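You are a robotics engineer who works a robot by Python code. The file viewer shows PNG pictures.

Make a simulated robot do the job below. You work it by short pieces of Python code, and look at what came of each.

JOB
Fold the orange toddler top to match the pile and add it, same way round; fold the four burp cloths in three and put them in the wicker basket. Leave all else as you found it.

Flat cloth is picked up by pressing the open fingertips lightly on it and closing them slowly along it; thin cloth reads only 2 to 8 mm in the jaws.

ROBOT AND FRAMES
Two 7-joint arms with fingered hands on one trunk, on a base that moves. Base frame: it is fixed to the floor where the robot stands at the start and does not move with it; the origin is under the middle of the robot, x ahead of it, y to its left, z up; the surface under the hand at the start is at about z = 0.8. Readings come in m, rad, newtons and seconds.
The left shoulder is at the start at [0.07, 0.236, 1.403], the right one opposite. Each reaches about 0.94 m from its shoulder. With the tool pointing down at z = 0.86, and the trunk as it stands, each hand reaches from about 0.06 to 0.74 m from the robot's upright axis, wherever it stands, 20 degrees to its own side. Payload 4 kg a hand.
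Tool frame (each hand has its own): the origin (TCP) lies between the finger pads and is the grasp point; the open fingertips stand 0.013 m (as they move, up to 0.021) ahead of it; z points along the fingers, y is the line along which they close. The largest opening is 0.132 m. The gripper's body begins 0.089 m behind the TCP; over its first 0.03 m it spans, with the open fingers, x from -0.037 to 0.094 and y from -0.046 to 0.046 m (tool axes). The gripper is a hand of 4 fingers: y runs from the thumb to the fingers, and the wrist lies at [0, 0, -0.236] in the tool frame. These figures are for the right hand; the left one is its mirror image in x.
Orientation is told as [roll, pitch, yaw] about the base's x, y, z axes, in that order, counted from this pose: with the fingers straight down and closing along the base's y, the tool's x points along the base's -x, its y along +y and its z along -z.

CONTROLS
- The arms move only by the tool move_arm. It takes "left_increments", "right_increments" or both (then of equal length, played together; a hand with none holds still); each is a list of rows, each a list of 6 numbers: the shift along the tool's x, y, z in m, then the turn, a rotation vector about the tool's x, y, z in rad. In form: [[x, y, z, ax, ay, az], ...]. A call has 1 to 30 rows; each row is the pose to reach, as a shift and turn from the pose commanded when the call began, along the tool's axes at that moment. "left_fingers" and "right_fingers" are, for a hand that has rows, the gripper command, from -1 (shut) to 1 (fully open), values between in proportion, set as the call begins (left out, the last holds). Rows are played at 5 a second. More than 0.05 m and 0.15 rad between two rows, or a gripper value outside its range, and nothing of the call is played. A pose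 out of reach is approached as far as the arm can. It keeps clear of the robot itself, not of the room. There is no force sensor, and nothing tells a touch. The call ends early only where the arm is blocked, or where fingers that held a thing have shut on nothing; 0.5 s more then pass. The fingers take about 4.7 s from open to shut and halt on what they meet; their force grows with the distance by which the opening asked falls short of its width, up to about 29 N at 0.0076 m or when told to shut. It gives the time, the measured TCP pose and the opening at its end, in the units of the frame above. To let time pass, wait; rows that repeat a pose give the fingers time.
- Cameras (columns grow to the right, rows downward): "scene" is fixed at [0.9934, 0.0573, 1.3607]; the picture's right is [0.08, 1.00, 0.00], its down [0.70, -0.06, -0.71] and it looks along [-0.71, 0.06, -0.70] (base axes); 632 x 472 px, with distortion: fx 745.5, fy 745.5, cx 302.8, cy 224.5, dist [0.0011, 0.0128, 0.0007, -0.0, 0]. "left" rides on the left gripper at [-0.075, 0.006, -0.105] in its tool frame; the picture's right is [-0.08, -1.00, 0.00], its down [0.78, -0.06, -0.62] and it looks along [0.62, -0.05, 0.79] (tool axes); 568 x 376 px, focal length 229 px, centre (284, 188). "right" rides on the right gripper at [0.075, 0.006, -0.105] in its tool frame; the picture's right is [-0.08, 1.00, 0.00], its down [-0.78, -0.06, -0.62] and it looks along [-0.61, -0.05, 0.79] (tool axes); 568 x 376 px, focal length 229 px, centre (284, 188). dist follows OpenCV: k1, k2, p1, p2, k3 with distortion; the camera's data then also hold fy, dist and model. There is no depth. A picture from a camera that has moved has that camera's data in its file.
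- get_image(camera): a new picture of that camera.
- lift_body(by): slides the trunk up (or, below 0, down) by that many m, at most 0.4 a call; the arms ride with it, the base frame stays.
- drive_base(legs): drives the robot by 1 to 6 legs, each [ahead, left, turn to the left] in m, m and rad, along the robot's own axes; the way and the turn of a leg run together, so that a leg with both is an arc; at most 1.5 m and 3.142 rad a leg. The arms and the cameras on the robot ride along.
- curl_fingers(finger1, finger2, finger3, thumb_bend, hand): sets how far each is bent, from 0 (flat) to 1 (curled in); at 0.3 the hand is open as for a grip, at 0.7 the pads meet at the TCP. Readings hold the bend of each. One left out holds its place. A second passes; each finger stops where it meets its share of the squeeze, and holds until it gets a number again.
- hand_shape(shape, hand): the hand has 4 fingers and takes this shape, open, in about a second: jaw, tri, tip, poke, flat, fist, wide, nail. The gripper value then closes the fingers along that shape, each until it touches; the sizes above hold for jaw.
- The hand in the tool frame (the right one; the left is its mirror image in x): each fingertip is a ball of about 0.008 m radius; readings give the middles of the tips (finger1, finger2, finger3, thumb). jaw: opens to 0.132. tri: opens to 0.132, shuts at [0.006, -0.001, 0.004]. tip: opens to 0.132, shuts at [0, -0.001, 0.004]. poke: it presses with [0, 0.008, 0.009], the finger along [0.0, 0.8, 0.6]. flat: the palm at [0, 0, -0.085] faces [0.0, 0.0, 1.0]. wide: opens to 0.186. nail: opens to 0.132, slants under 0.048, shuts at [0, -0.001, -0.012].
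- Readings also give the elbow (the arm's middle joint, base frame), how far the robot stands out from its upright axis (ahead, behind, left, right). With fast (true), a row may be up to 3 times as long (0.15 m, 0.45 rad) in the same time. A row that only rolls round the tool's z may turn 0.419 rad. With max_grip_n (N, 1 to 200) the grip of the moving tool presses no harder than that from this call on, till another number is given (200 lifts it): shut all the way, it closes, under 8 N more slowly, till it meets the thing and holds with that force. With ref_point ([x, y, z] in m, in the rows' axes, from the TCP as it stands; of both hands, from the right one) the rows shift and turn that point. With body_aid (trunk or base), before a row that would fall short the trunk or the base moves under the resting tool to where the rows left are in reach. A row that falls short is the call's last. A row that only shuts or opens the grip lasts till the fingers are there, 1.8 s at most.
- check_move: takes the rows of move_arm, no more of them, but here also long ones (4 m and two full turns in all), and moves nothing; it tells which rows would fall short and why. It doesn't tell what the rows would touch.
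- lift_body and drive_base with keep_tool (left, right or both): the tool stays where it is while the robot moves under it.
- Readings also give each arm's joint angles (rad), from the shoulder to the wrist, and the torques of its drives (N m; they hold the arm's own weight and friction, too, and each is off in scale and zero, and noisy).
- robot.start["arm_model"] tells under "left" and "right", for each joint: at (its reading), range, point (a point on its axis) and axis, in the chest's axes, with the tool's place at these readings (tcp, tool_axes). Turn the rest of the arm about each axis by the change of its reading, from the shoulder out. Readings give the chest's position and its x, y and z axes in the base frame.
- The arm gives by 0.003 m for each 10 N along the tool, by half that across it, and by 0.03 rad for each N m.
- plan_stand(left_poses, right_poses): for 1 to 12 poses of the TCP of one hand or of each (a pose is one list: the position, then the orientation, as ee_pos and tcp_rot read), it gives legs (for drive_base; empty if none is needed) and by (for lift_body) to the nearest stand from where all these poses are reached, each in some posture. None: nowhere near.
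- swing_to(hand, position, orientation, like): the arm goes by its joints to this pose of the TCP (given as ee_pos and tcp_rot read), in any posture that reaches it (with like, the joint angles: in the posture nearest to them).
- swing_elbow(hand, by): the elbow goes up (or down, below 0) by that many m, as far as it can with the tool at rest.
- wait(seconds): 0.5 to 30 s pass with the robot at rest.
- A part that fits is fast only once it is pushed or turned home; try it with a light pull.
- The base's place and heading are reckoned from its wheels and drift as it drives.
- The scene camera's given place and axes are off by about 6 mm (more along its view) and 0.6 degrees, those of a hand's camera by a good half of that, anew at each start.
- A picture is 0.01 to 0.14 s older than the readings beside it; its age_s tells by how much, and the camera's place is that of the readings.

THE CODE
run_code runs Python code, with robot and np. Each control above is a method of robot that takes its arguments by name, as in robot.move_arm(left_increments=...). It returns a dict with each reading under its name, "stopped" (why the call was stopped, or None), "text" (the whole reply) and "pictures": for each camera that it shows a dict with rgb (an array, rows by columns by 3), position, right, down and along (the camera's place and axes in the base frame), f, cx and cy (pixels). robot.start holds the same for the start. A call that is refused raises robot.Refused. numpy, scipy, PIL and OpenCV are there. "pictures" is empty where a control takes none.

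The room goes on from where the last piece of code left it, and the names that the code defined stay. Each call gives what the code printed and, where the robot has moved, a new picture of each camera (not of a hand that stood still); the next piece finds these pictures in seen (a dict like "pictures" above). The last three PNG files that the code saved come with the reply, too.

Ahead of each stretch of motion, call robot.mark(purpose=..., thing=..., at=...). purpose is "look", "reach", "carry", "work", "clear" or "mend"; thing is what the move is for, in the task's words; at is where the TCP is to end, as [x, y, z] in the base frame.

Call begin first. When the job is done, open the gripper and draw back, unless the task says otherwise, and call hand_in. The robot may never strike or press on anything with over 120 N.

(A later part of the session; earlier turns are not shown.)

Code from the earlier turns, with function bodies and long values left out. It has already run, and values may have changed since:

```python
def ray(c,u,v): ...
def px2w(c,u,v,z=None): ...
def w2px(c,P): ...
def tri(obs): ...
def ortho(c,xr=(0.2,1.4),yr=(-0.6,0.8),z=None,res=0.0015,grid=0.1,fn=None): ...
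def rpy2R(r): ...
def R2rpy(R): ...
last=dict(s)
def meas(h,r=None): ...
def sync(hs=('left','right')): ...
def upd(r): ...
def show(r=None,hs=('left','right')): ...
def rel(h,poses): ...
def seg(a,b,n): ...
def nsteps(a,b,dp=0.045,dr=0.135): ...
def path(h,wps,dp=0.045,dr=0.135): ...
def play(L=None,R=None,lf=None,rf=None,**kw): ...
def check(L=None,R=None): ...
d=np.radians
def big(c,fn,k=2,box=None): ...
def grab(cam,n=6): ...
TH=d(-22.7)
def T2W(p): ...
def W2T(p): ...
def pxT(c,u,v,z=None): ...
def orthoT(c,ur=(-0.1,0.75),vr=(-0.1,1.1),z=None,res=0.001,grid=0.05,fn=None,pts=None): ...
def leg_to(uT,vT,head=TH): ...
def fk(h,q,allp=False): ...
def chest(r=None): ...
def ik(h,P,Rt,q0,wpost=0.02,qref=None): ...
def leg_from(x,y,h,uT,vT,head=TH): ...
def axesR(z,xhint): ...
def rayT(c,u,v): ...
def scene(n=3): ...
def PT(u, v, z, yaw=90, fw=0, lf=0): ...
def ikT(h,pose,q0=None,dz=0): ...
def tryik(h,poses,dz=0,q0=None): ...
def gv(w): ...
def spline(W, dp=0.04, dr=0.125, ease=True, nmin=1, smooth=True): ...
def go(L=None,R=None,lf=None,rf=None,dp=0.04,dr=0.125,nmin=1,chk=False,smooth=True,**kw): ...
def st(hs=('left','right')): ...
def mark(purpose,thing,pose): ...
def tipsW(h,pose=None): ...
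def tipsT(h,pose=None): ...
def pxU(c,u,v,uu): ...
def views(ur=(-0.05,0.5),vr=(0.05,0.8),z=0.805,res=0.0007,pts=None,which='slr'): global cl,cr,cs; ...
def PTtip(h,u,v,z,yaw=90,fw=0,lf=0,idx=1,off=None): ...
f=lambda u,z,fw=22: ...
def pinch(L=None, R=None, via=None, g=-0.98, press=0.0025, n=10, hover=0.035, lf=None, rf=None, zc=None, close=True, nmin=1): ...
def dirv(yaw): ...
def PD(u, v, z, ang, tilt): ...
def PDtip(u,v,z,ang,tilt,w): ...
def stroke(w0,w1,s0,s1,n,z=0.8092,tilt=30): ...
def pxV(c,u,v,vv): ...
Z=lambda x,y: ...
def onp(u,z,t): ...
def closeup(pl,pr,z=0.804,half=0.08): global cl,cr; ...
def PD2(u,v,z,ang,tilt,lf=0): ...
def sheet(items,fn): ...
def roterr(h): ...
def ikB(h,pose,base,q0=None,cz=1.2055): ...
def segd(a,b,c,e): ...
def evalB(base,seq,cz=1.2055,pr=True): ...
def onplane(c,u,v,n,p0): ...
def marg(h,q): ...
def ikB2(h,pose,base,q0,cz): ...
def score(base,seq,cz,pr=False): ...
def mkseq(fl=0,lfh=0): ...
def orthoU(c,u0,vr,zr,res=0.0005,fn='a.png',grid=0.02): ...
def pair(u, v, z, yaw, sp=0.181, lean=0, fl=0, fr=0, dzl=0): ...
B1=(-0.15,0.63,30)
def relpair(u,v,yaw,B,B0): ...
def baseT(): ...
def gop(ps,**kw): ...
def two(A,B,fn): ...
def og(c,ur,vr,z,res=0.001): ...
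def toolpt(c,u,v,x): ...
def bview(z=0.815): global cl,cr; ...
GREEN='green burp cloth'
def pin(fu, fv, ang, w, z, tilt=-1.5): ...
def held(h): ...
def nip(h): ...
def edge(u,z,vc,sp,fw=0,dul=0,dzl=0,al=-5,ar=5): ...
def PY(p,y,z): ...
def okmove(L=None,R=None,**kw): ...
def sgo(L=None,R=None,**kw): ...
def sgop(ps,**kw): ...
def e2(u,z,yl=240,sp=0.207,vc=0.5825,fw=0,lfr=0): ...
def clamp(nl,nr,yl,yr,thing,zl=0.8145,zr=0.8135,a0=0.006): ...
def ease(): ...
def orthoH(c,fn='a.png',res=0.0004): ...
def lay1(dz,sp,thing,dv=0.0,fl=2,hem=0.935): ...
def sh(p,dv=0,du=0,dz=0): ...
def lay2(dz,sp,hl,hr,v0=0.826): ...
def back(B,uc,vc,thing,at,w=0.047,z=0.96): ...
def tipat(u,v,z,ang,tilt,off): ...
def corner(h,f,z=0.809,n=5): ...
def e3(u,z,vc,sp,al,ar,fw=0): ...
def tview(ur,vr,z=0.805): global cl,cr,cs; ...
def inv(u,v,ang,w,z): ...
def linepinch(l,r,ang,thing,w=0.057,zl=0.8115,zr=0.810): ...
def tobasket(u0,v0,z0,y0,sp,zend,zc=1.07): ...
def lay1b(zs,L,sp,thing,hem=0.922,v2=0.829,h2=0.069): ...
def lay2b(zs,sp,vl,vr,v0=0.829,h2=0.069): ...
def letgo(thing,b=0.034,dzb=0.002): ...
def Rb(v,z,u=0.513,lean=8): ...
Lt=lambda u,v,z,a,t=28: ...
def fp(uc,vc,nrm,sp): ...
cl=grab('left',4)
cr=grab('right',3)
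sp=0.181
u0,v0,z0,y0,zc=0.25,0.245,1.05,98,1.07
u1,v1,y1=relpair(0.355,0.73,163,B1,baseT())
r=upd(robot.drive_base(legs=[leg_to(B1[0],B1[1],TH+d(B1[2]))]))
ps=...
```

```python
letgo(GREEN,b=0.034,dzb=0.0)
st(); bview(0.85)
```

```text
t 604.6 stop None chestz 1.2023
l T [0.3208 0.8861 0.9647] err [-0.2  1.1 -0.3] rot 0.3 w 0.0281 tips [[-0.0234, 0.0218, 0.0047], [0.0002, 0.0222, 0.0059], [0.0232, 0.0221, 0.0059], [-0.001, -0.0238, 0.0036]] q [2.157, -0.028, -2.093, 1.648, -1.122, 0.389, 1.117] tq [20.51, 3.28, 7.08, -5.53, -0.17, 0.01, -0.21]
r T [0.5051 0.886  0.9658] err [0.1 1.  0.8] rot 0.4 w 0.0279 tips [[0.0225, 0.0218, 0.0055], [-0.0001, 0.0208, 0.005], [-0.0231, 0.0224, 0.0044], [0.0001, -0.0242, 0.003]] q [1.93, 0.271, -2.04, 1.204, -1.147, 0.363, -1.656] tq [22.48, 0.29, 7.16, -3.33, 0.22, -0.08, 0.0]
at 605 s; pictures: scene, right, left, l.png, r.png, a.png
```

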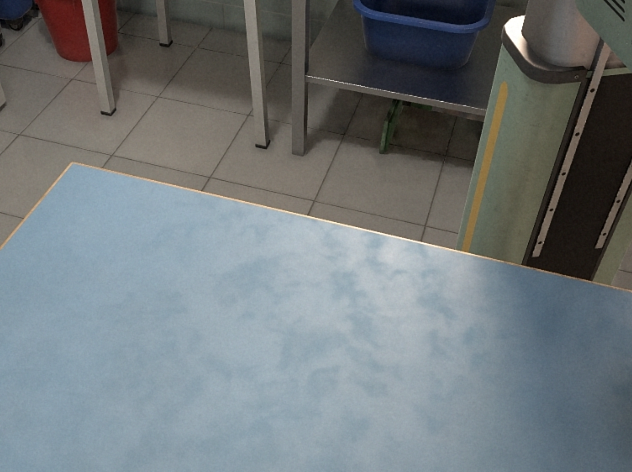

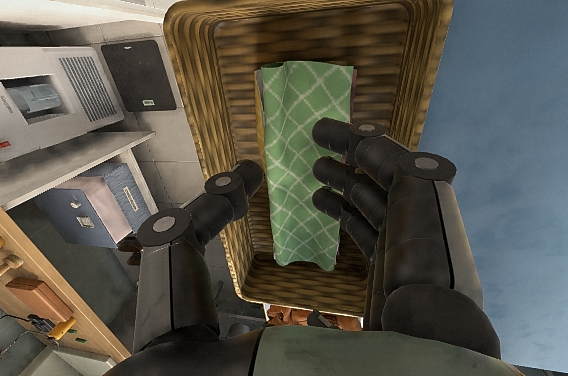

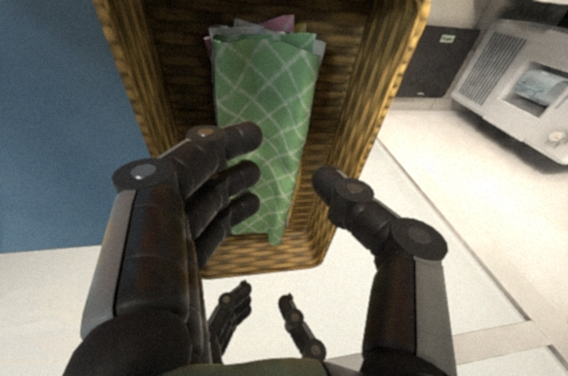

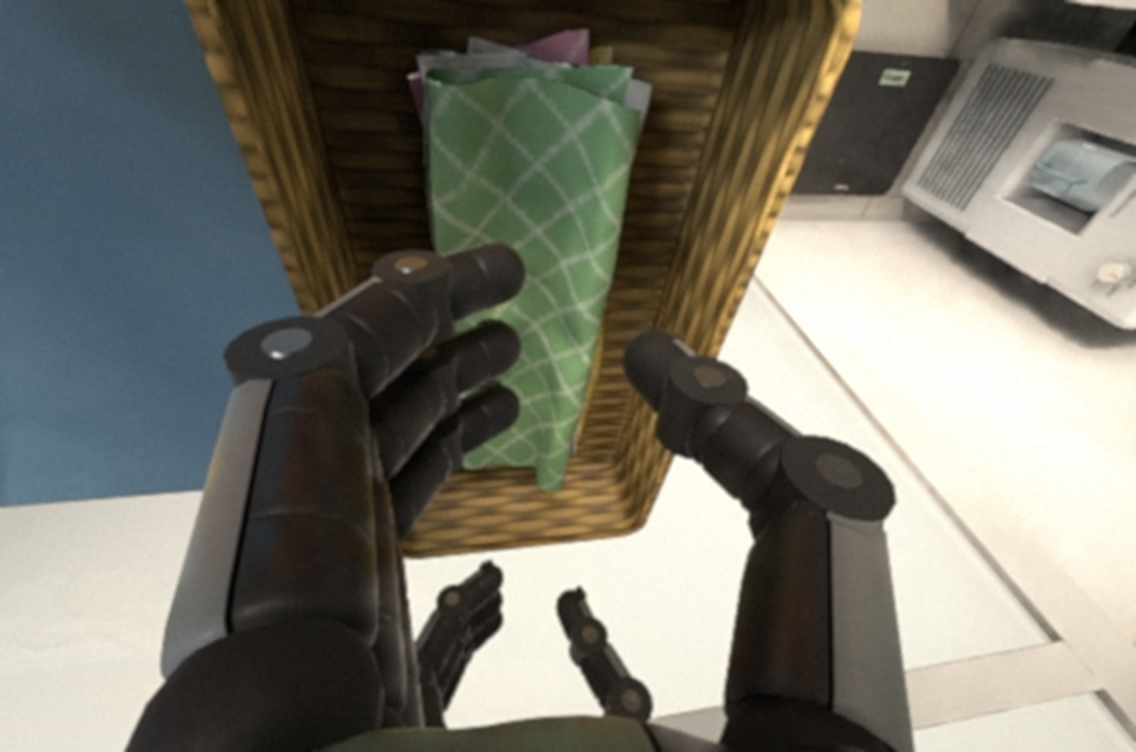

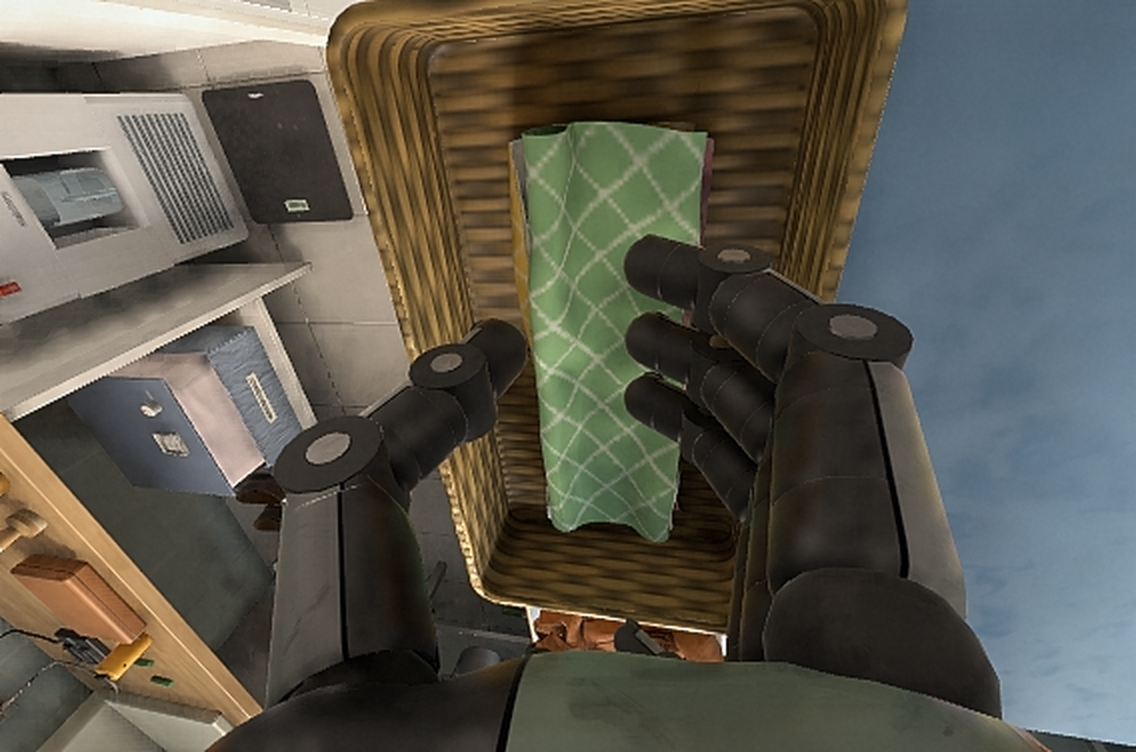

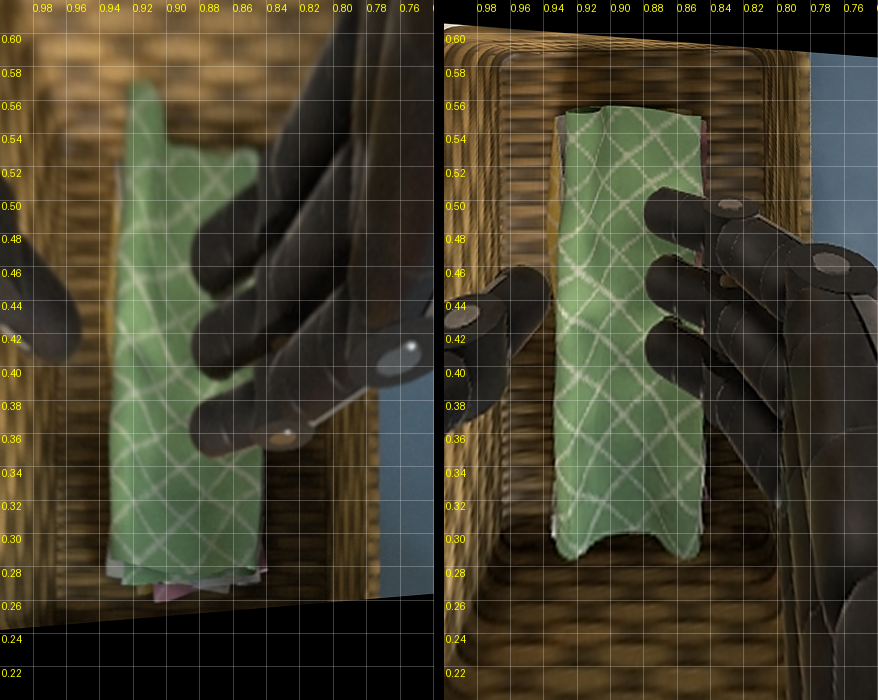

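```python
for rp in ((548,128),(570,123),(526,131)):
    P,e=tri([(cl,551/2,490/2),(cr,rp[0]/2,rp[1]/2)]); print(W2T(P),e)
P,e=tri([(cl,505/2,466/2),(cr,635/2,122/2)]); print('mid',W2T(P),e)
P,e=tri([(cl,468/2,469/2),(cr,706/2,131/2)]); print('fold corner',W2T(P),e)
big(cr,'r.png',6,(240,45,370,135)); big(cl,'l.png',6,(215,190,315,260))
```

```text
[0.55527901 0.91265434 0.85951978] [array([-0.3, -0. ]), array([-0.5,  0.1])]
[0.55639619 0.90812705 0.858085  ] [array([-3.3, -0.2]), array([-6.1,  0.7])]
[0.55468925 0.91710865 0.86115536] [array([2.6, 0.4]), array([ 5. , -0.2])]
mid [0.55435251 0.87755757 0.8334071 ] [array([-0.4,  0. ]), array([-0.6,  0.1])]
fold corner [0.54962822 0.84679169 0.83699501] [array([-1. ,  0.1]), array([-1.8,  0.1])]
at 605 s; pictures: r.png, l.png
```

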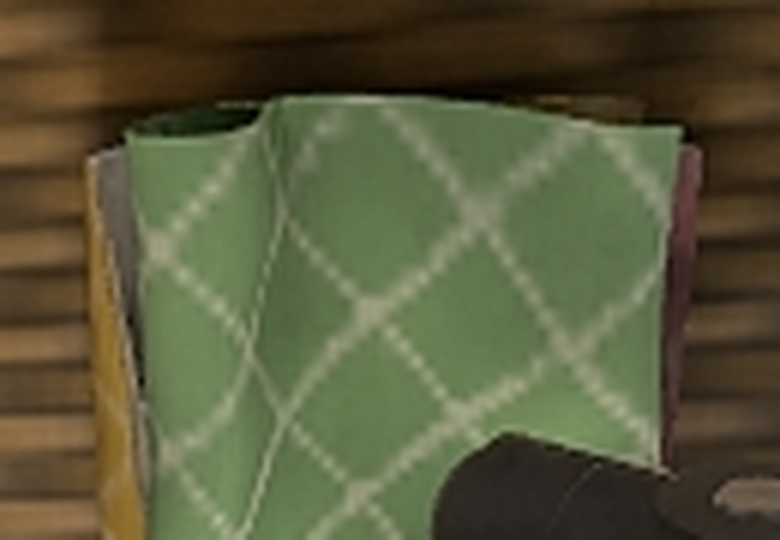

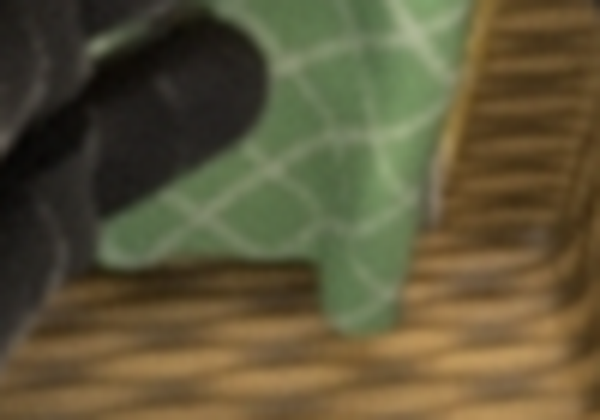

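```python
mark('work',GREEN,Rb(0.932,0.847,0.515))
sgo(R=[Rb(0.882,0.89,0.513),Rb(0.886,0.853,0.515),Rb(0.902,0.848,0.515),Rb(0.931,0.847,0.515)],dp=[0.025,0.014,0.009,0.009],rf=gv(0.008))
mark('clear',GREEN,Rb(0.89,0.965,0.505,10))
sgo(R=[Rb(0.931,0.875,0.515),Rb(0.89,0.965,0.505,10)],dp=[0.016,0.032])
st(); bview(0.84)
```

```text
t 610.0 stop None chestz 1.2023
l T [0.3207 0.886  0.9651] err [-0.3  1.   0.1] rot 0.3 w 0.0281 tips [[-0.0234, 0.0218, 0.0047], [0.0002, 0.0222, 0.0059], [0.0232, 0.0221, 0.0059], [-0.001, -0.0238, 0.0036]] q [2.157, -0.028, -2.093, 1.648, -1.122, 0.391, 1.117] tq [20.77, 2.28, 7.37, -4.27, -0.31, -0.13, -0.11]
r T [0.5045 0.8901 0.9653] err [-0.5  0.1  0.3] rot 0.2 w 0.0083 tips [[0.023, 0.0108, 0.005], [0.0, 0.0113, 0.0043], [-0.0228, 0.0124, 0.0045], [0.0005, -0.0139, 0.0034]] q [1.909, 0.232, -2.044, 1.093, -1.176, 0.464, -1.712] tq [22.86, 1.44, 7.27, -2.83, 0.24, -0.17, 0.12]
at 610 s; pictures: scene, right, l.png, r.png, a.png
```

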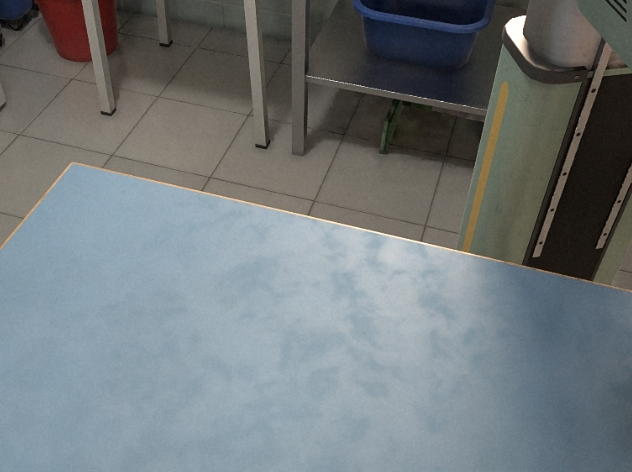

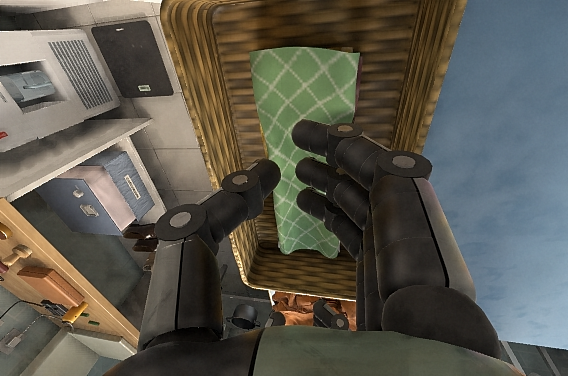

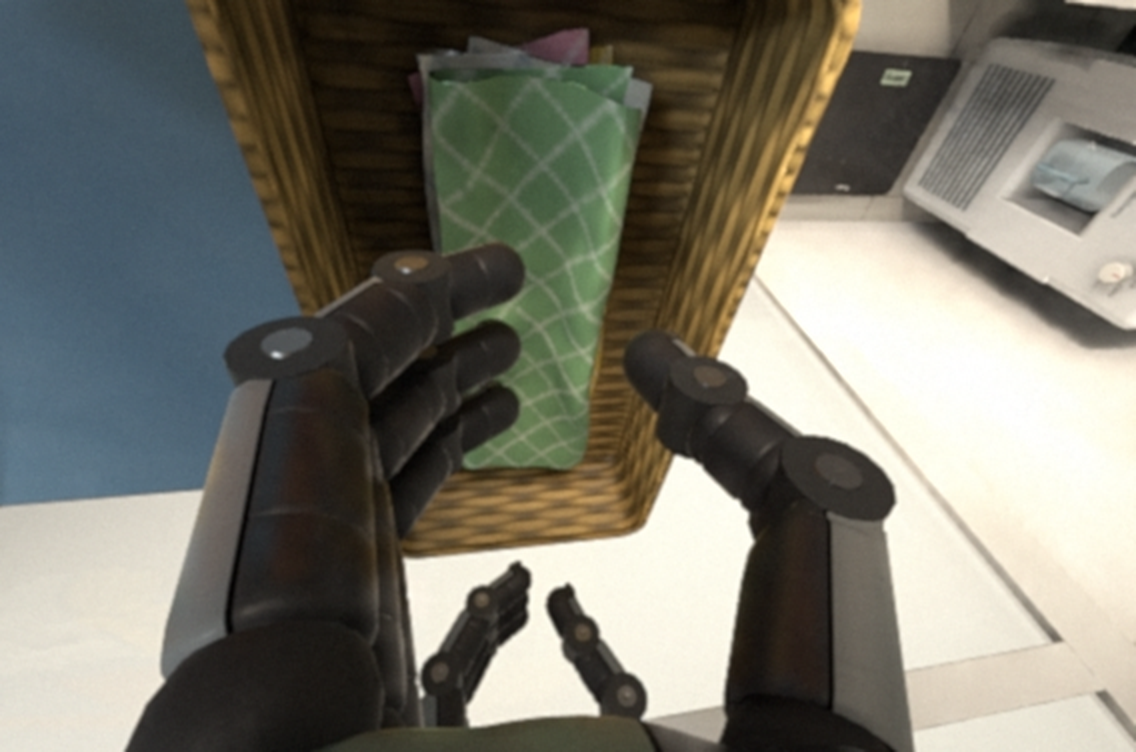

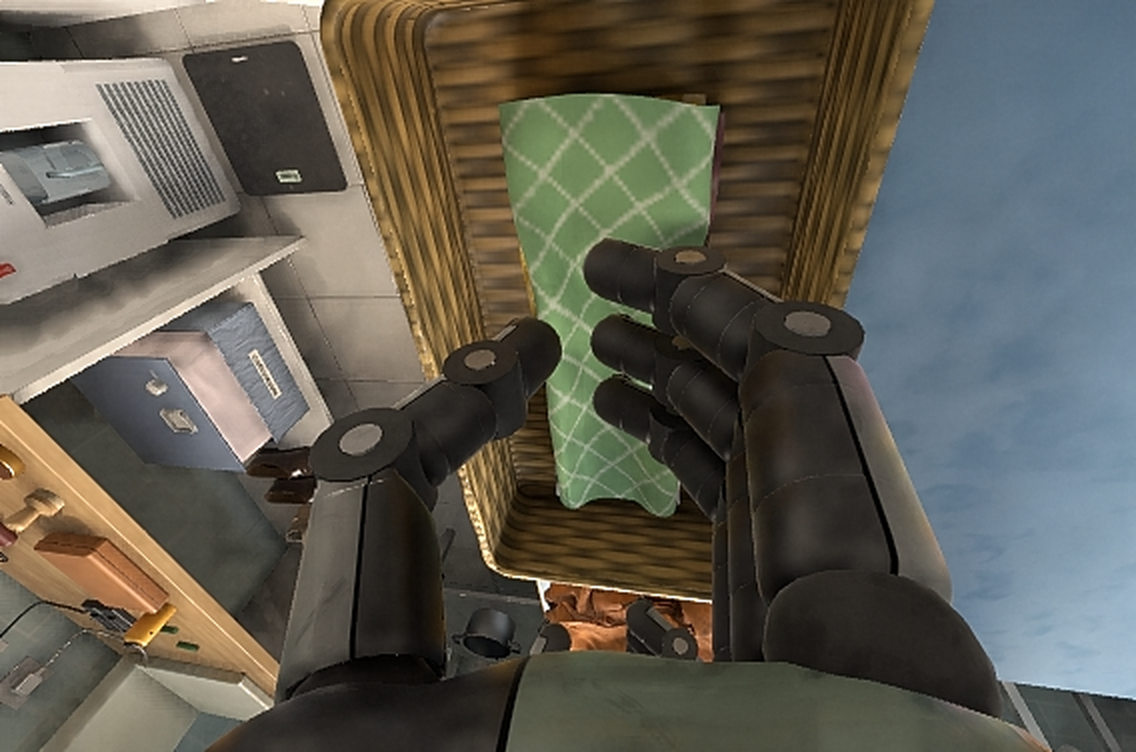

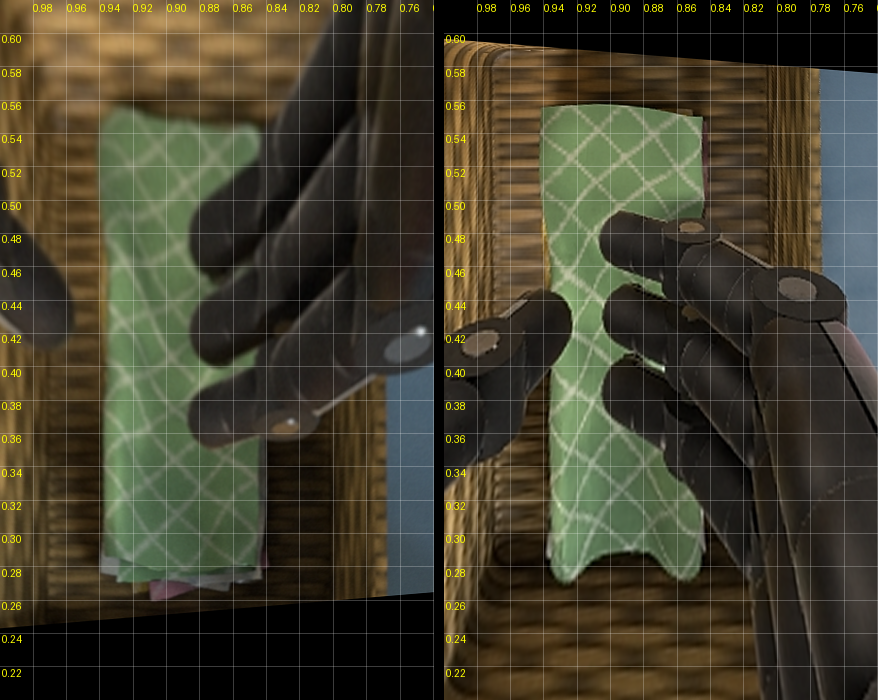

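```python
print([k for k in last.keys()])
print('elb',W2T(np.array(last['left_elbow'])) if 'left_elbow' in last else None)
ps=[pair(0.36,0.85,1.0,165,0.2,lean=8,fl=3,fr=3),pair(0.29,0.78,1.02,145,0.23,lean=4),pair(0.27,0.68,1.02,125,0.26,lean=2)]
tryik('left',[p[0] for p in ps],q0=np.array([2.157,-0.028,-2.093,1.648,-1.122,0.391,1.117]))
print(okmove([p[0] for p in ps],[p[1] for p in ps]))
```

```text
['stopped', 'text', 'time_s', 'left_ee_pos', 'left_tcp_rot', 'left_gripper_width', 'left_shape', 'left_bend', 'left_fingertips', 'left_joint angles', 'left_joint torques', 'left_elbow', 'right_ee_pos', 'right_tcp_rot', 'right_gripper_width', 'right_shape', 'right_bend', 'right_fingertips', 'right_joint angles', 'right_joint torques', 'right_elbow', 'trunk travel left (down, up)', 'robot x, y, heading', 'stands out', 'chest position', 'chest axes', 'pictures', 'arm_model', "left joints allow a turn about the tool's z of", 'stopped in leg 1', "right joints allow a turn about the tool's z of", 'left hand out of reach, approached as far as the arm can', 'stopped in row 3 (left hand)', 'right hand out of reach, approached as far as the arm can', 'stopped in row 5 (left hand)']
elb [0.07284348 0.991949   1.3819    ]
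l [0.26 0.88 1.  ] [ 2.26  0.11 -2.03  1.88 -1.1   0.42  0.96] e 0.0 0.0 elb [0.04 1.02 1.41]
l [0.2  0.85 1.02] [ 2.34  0.19 -1.94  2.09 -1.06  0.5   0.76] e 0.0 0.0 elb [0.   1.04 1.44]
l [0.2  0.79 1.02] [ 2.35  0.08 -1.89  2.06 -0.99  0.53  0.54] e 0.0 0.0 elb [0.02 1.   1.44]
True
at 610 s; pictures: scene
```

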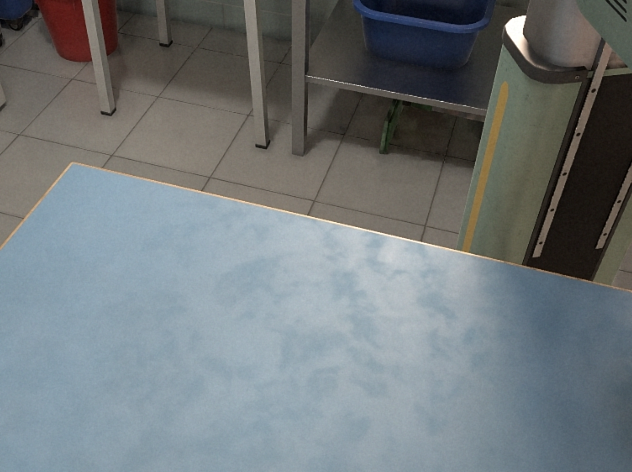

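```python
ps=[pair(0.375,0.84,1.0,167,0.2,lean=8,fl=3,fr=3),pair(0.32,0.76,1.03,148,0.23,lean=4),pair(0.285,0.665,1.04,128,0.26,lean=2)]
tryik('left',[p[0] for p in ps],q0=np.array([2.157,-0.028,-2.093,1.648,-1.122,0.391,1.117]))
mark('clear',GREEN,ps[-1][0])
sgop(ps,dp=0.026,dr=0.08,lf=1,rf=1)
st()
cl=grab('left',4); cr=grab('right',3); big(cl,'l.png',2); big(cr,'r.png',2)
two(orthoT(cl,(-0.02,0.62),(0.7,1.02),0.87,0.001),orthoT(cr,(-0.02,0.62),(0.7,1.02),0.87,0.001),'a.png')
```

```text
l [0.28 0.86 1.  ] [ 2.25  0.05 -2.02  1.82 -1.11  0.44  0.98] e 0.0 0.0 elb [0.05 1.   1.41]
l [0.22 0.82 1.03] [ 2.33  0.1  -1.92  1.97 -1.08  0.55  0.8 ] e 0.0 0.0 elb [0.02 1.01 1.44]
l [0.2  0.77 1.04] [ 2.37  0.04 -1.85  1.99 -1.02  0.6   0.59] e 0.0 0.0 elb [0.02 0.98 1.45]
t 614.3 stop None chestz 1.2027
l T [0.2046 0.7679 1.0406] err [-0.4  0.5  0.6] rot 0.3 w 0.131 tips [[-0.0238, 0.074, 0.0043], [0.0, 0.0738, 0.0047], [0.0233, 0.0745, 0.0048], [-0.0001, -0.0762, 0.0029]] q [2.377, 0.044, -1.85, 2.0, -1.007, 0.593, 0.6] tq [15.52, 4.29, 7.47, -5.63, -0.05, 0.06, -0.24]
r T [0.3643 0.5633 1.0408] err [-0.7  0.8  0.8] rot 0.2 w 0.1312 tips [[0.0229, 0.0738, 0.0059], [0.0006, 0.0742, 0.0064], [-0.0234, 0.0741, 0.0051], [-0.0002, -0.0751, 0.0034]] q [2.59, 1.033, -2.274, 2.243, -1.435, 0.463, -0.649] tq [10.19, -8.8, 7.3, -2.86, 0.08, -0.01, 0.09]
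at 614 s; pictures: scene, right, left, l.png, r.png, a.png
```

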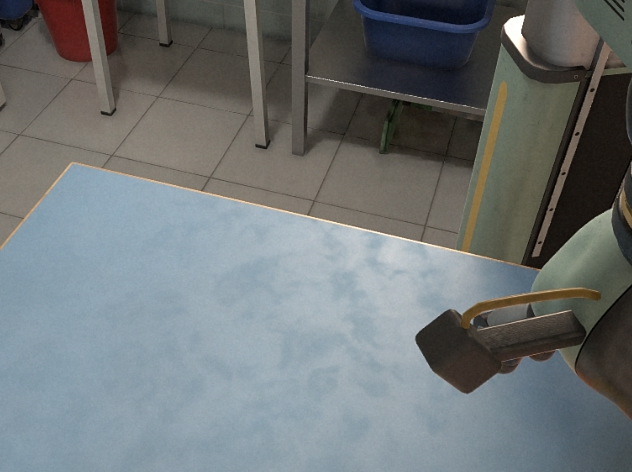

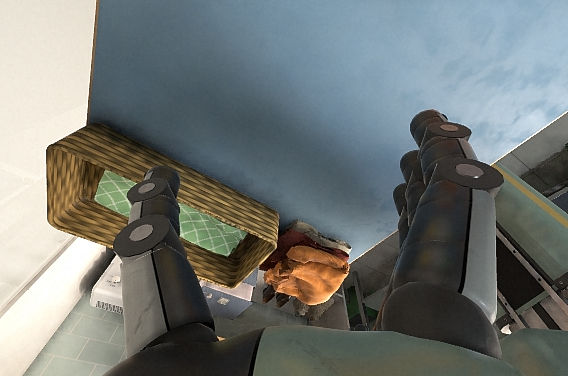

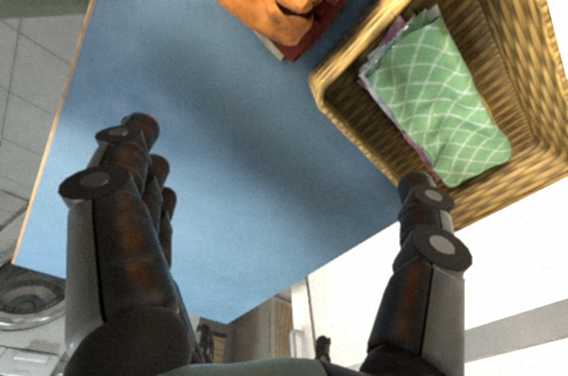

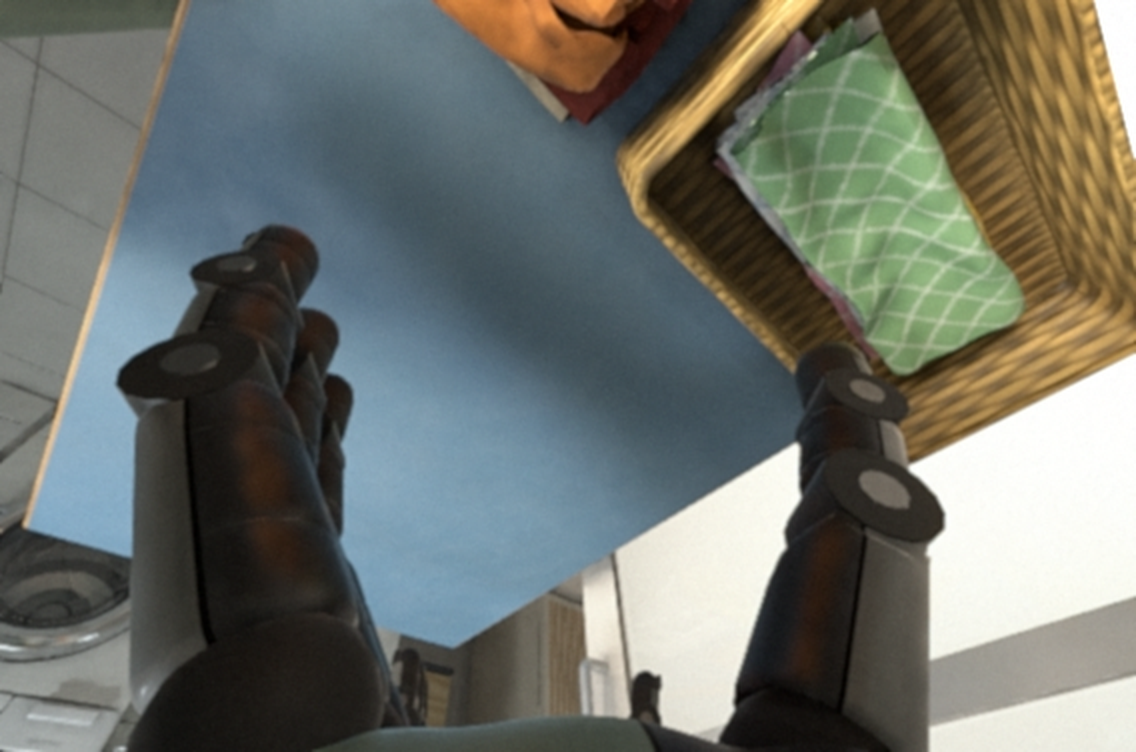

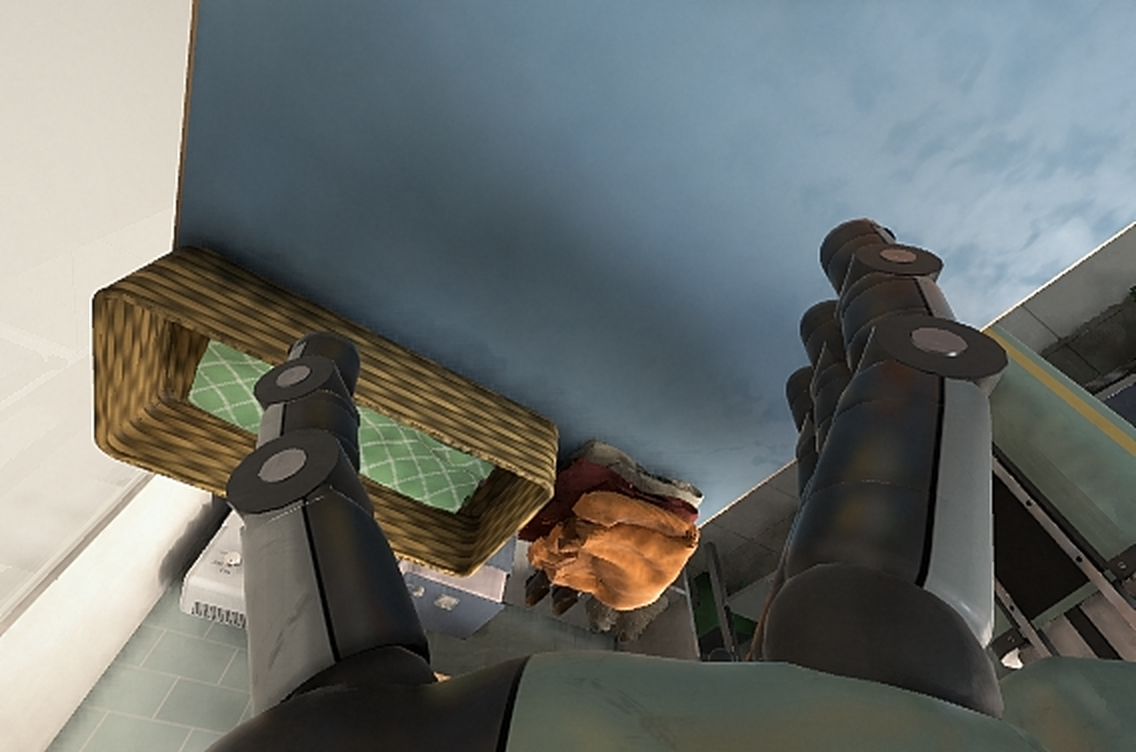

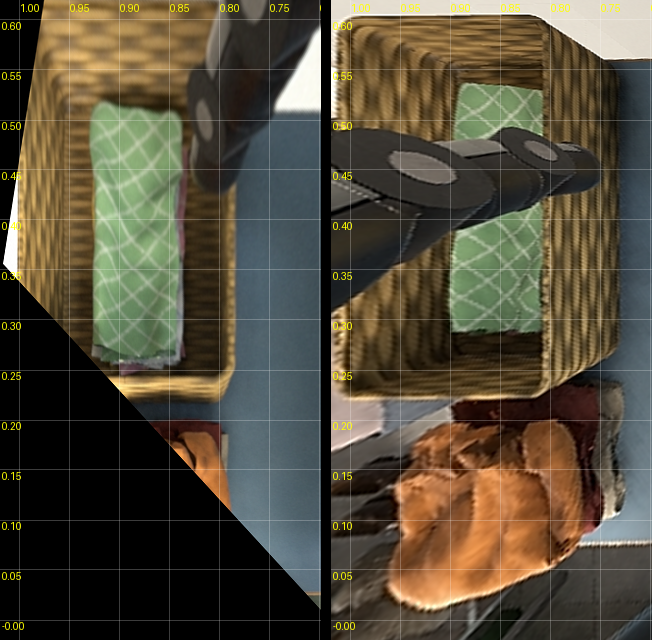

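```python
cr=grab('right',8); big(cr,'r.png',7,(240,205,370,320))
print(last['left_gripper_width'],last['right_gripper_width'])
```

```text
0.131 0.1312
at 614 s; pictures: r.png
```

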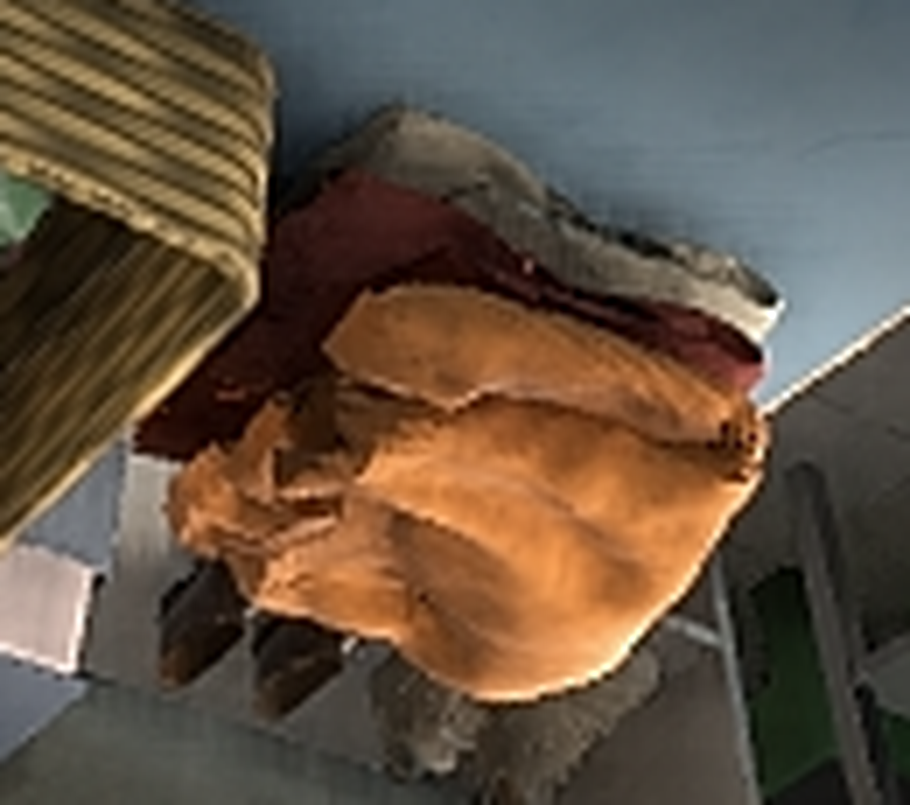

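Request:
hand_in()

```text
Handed in.
```

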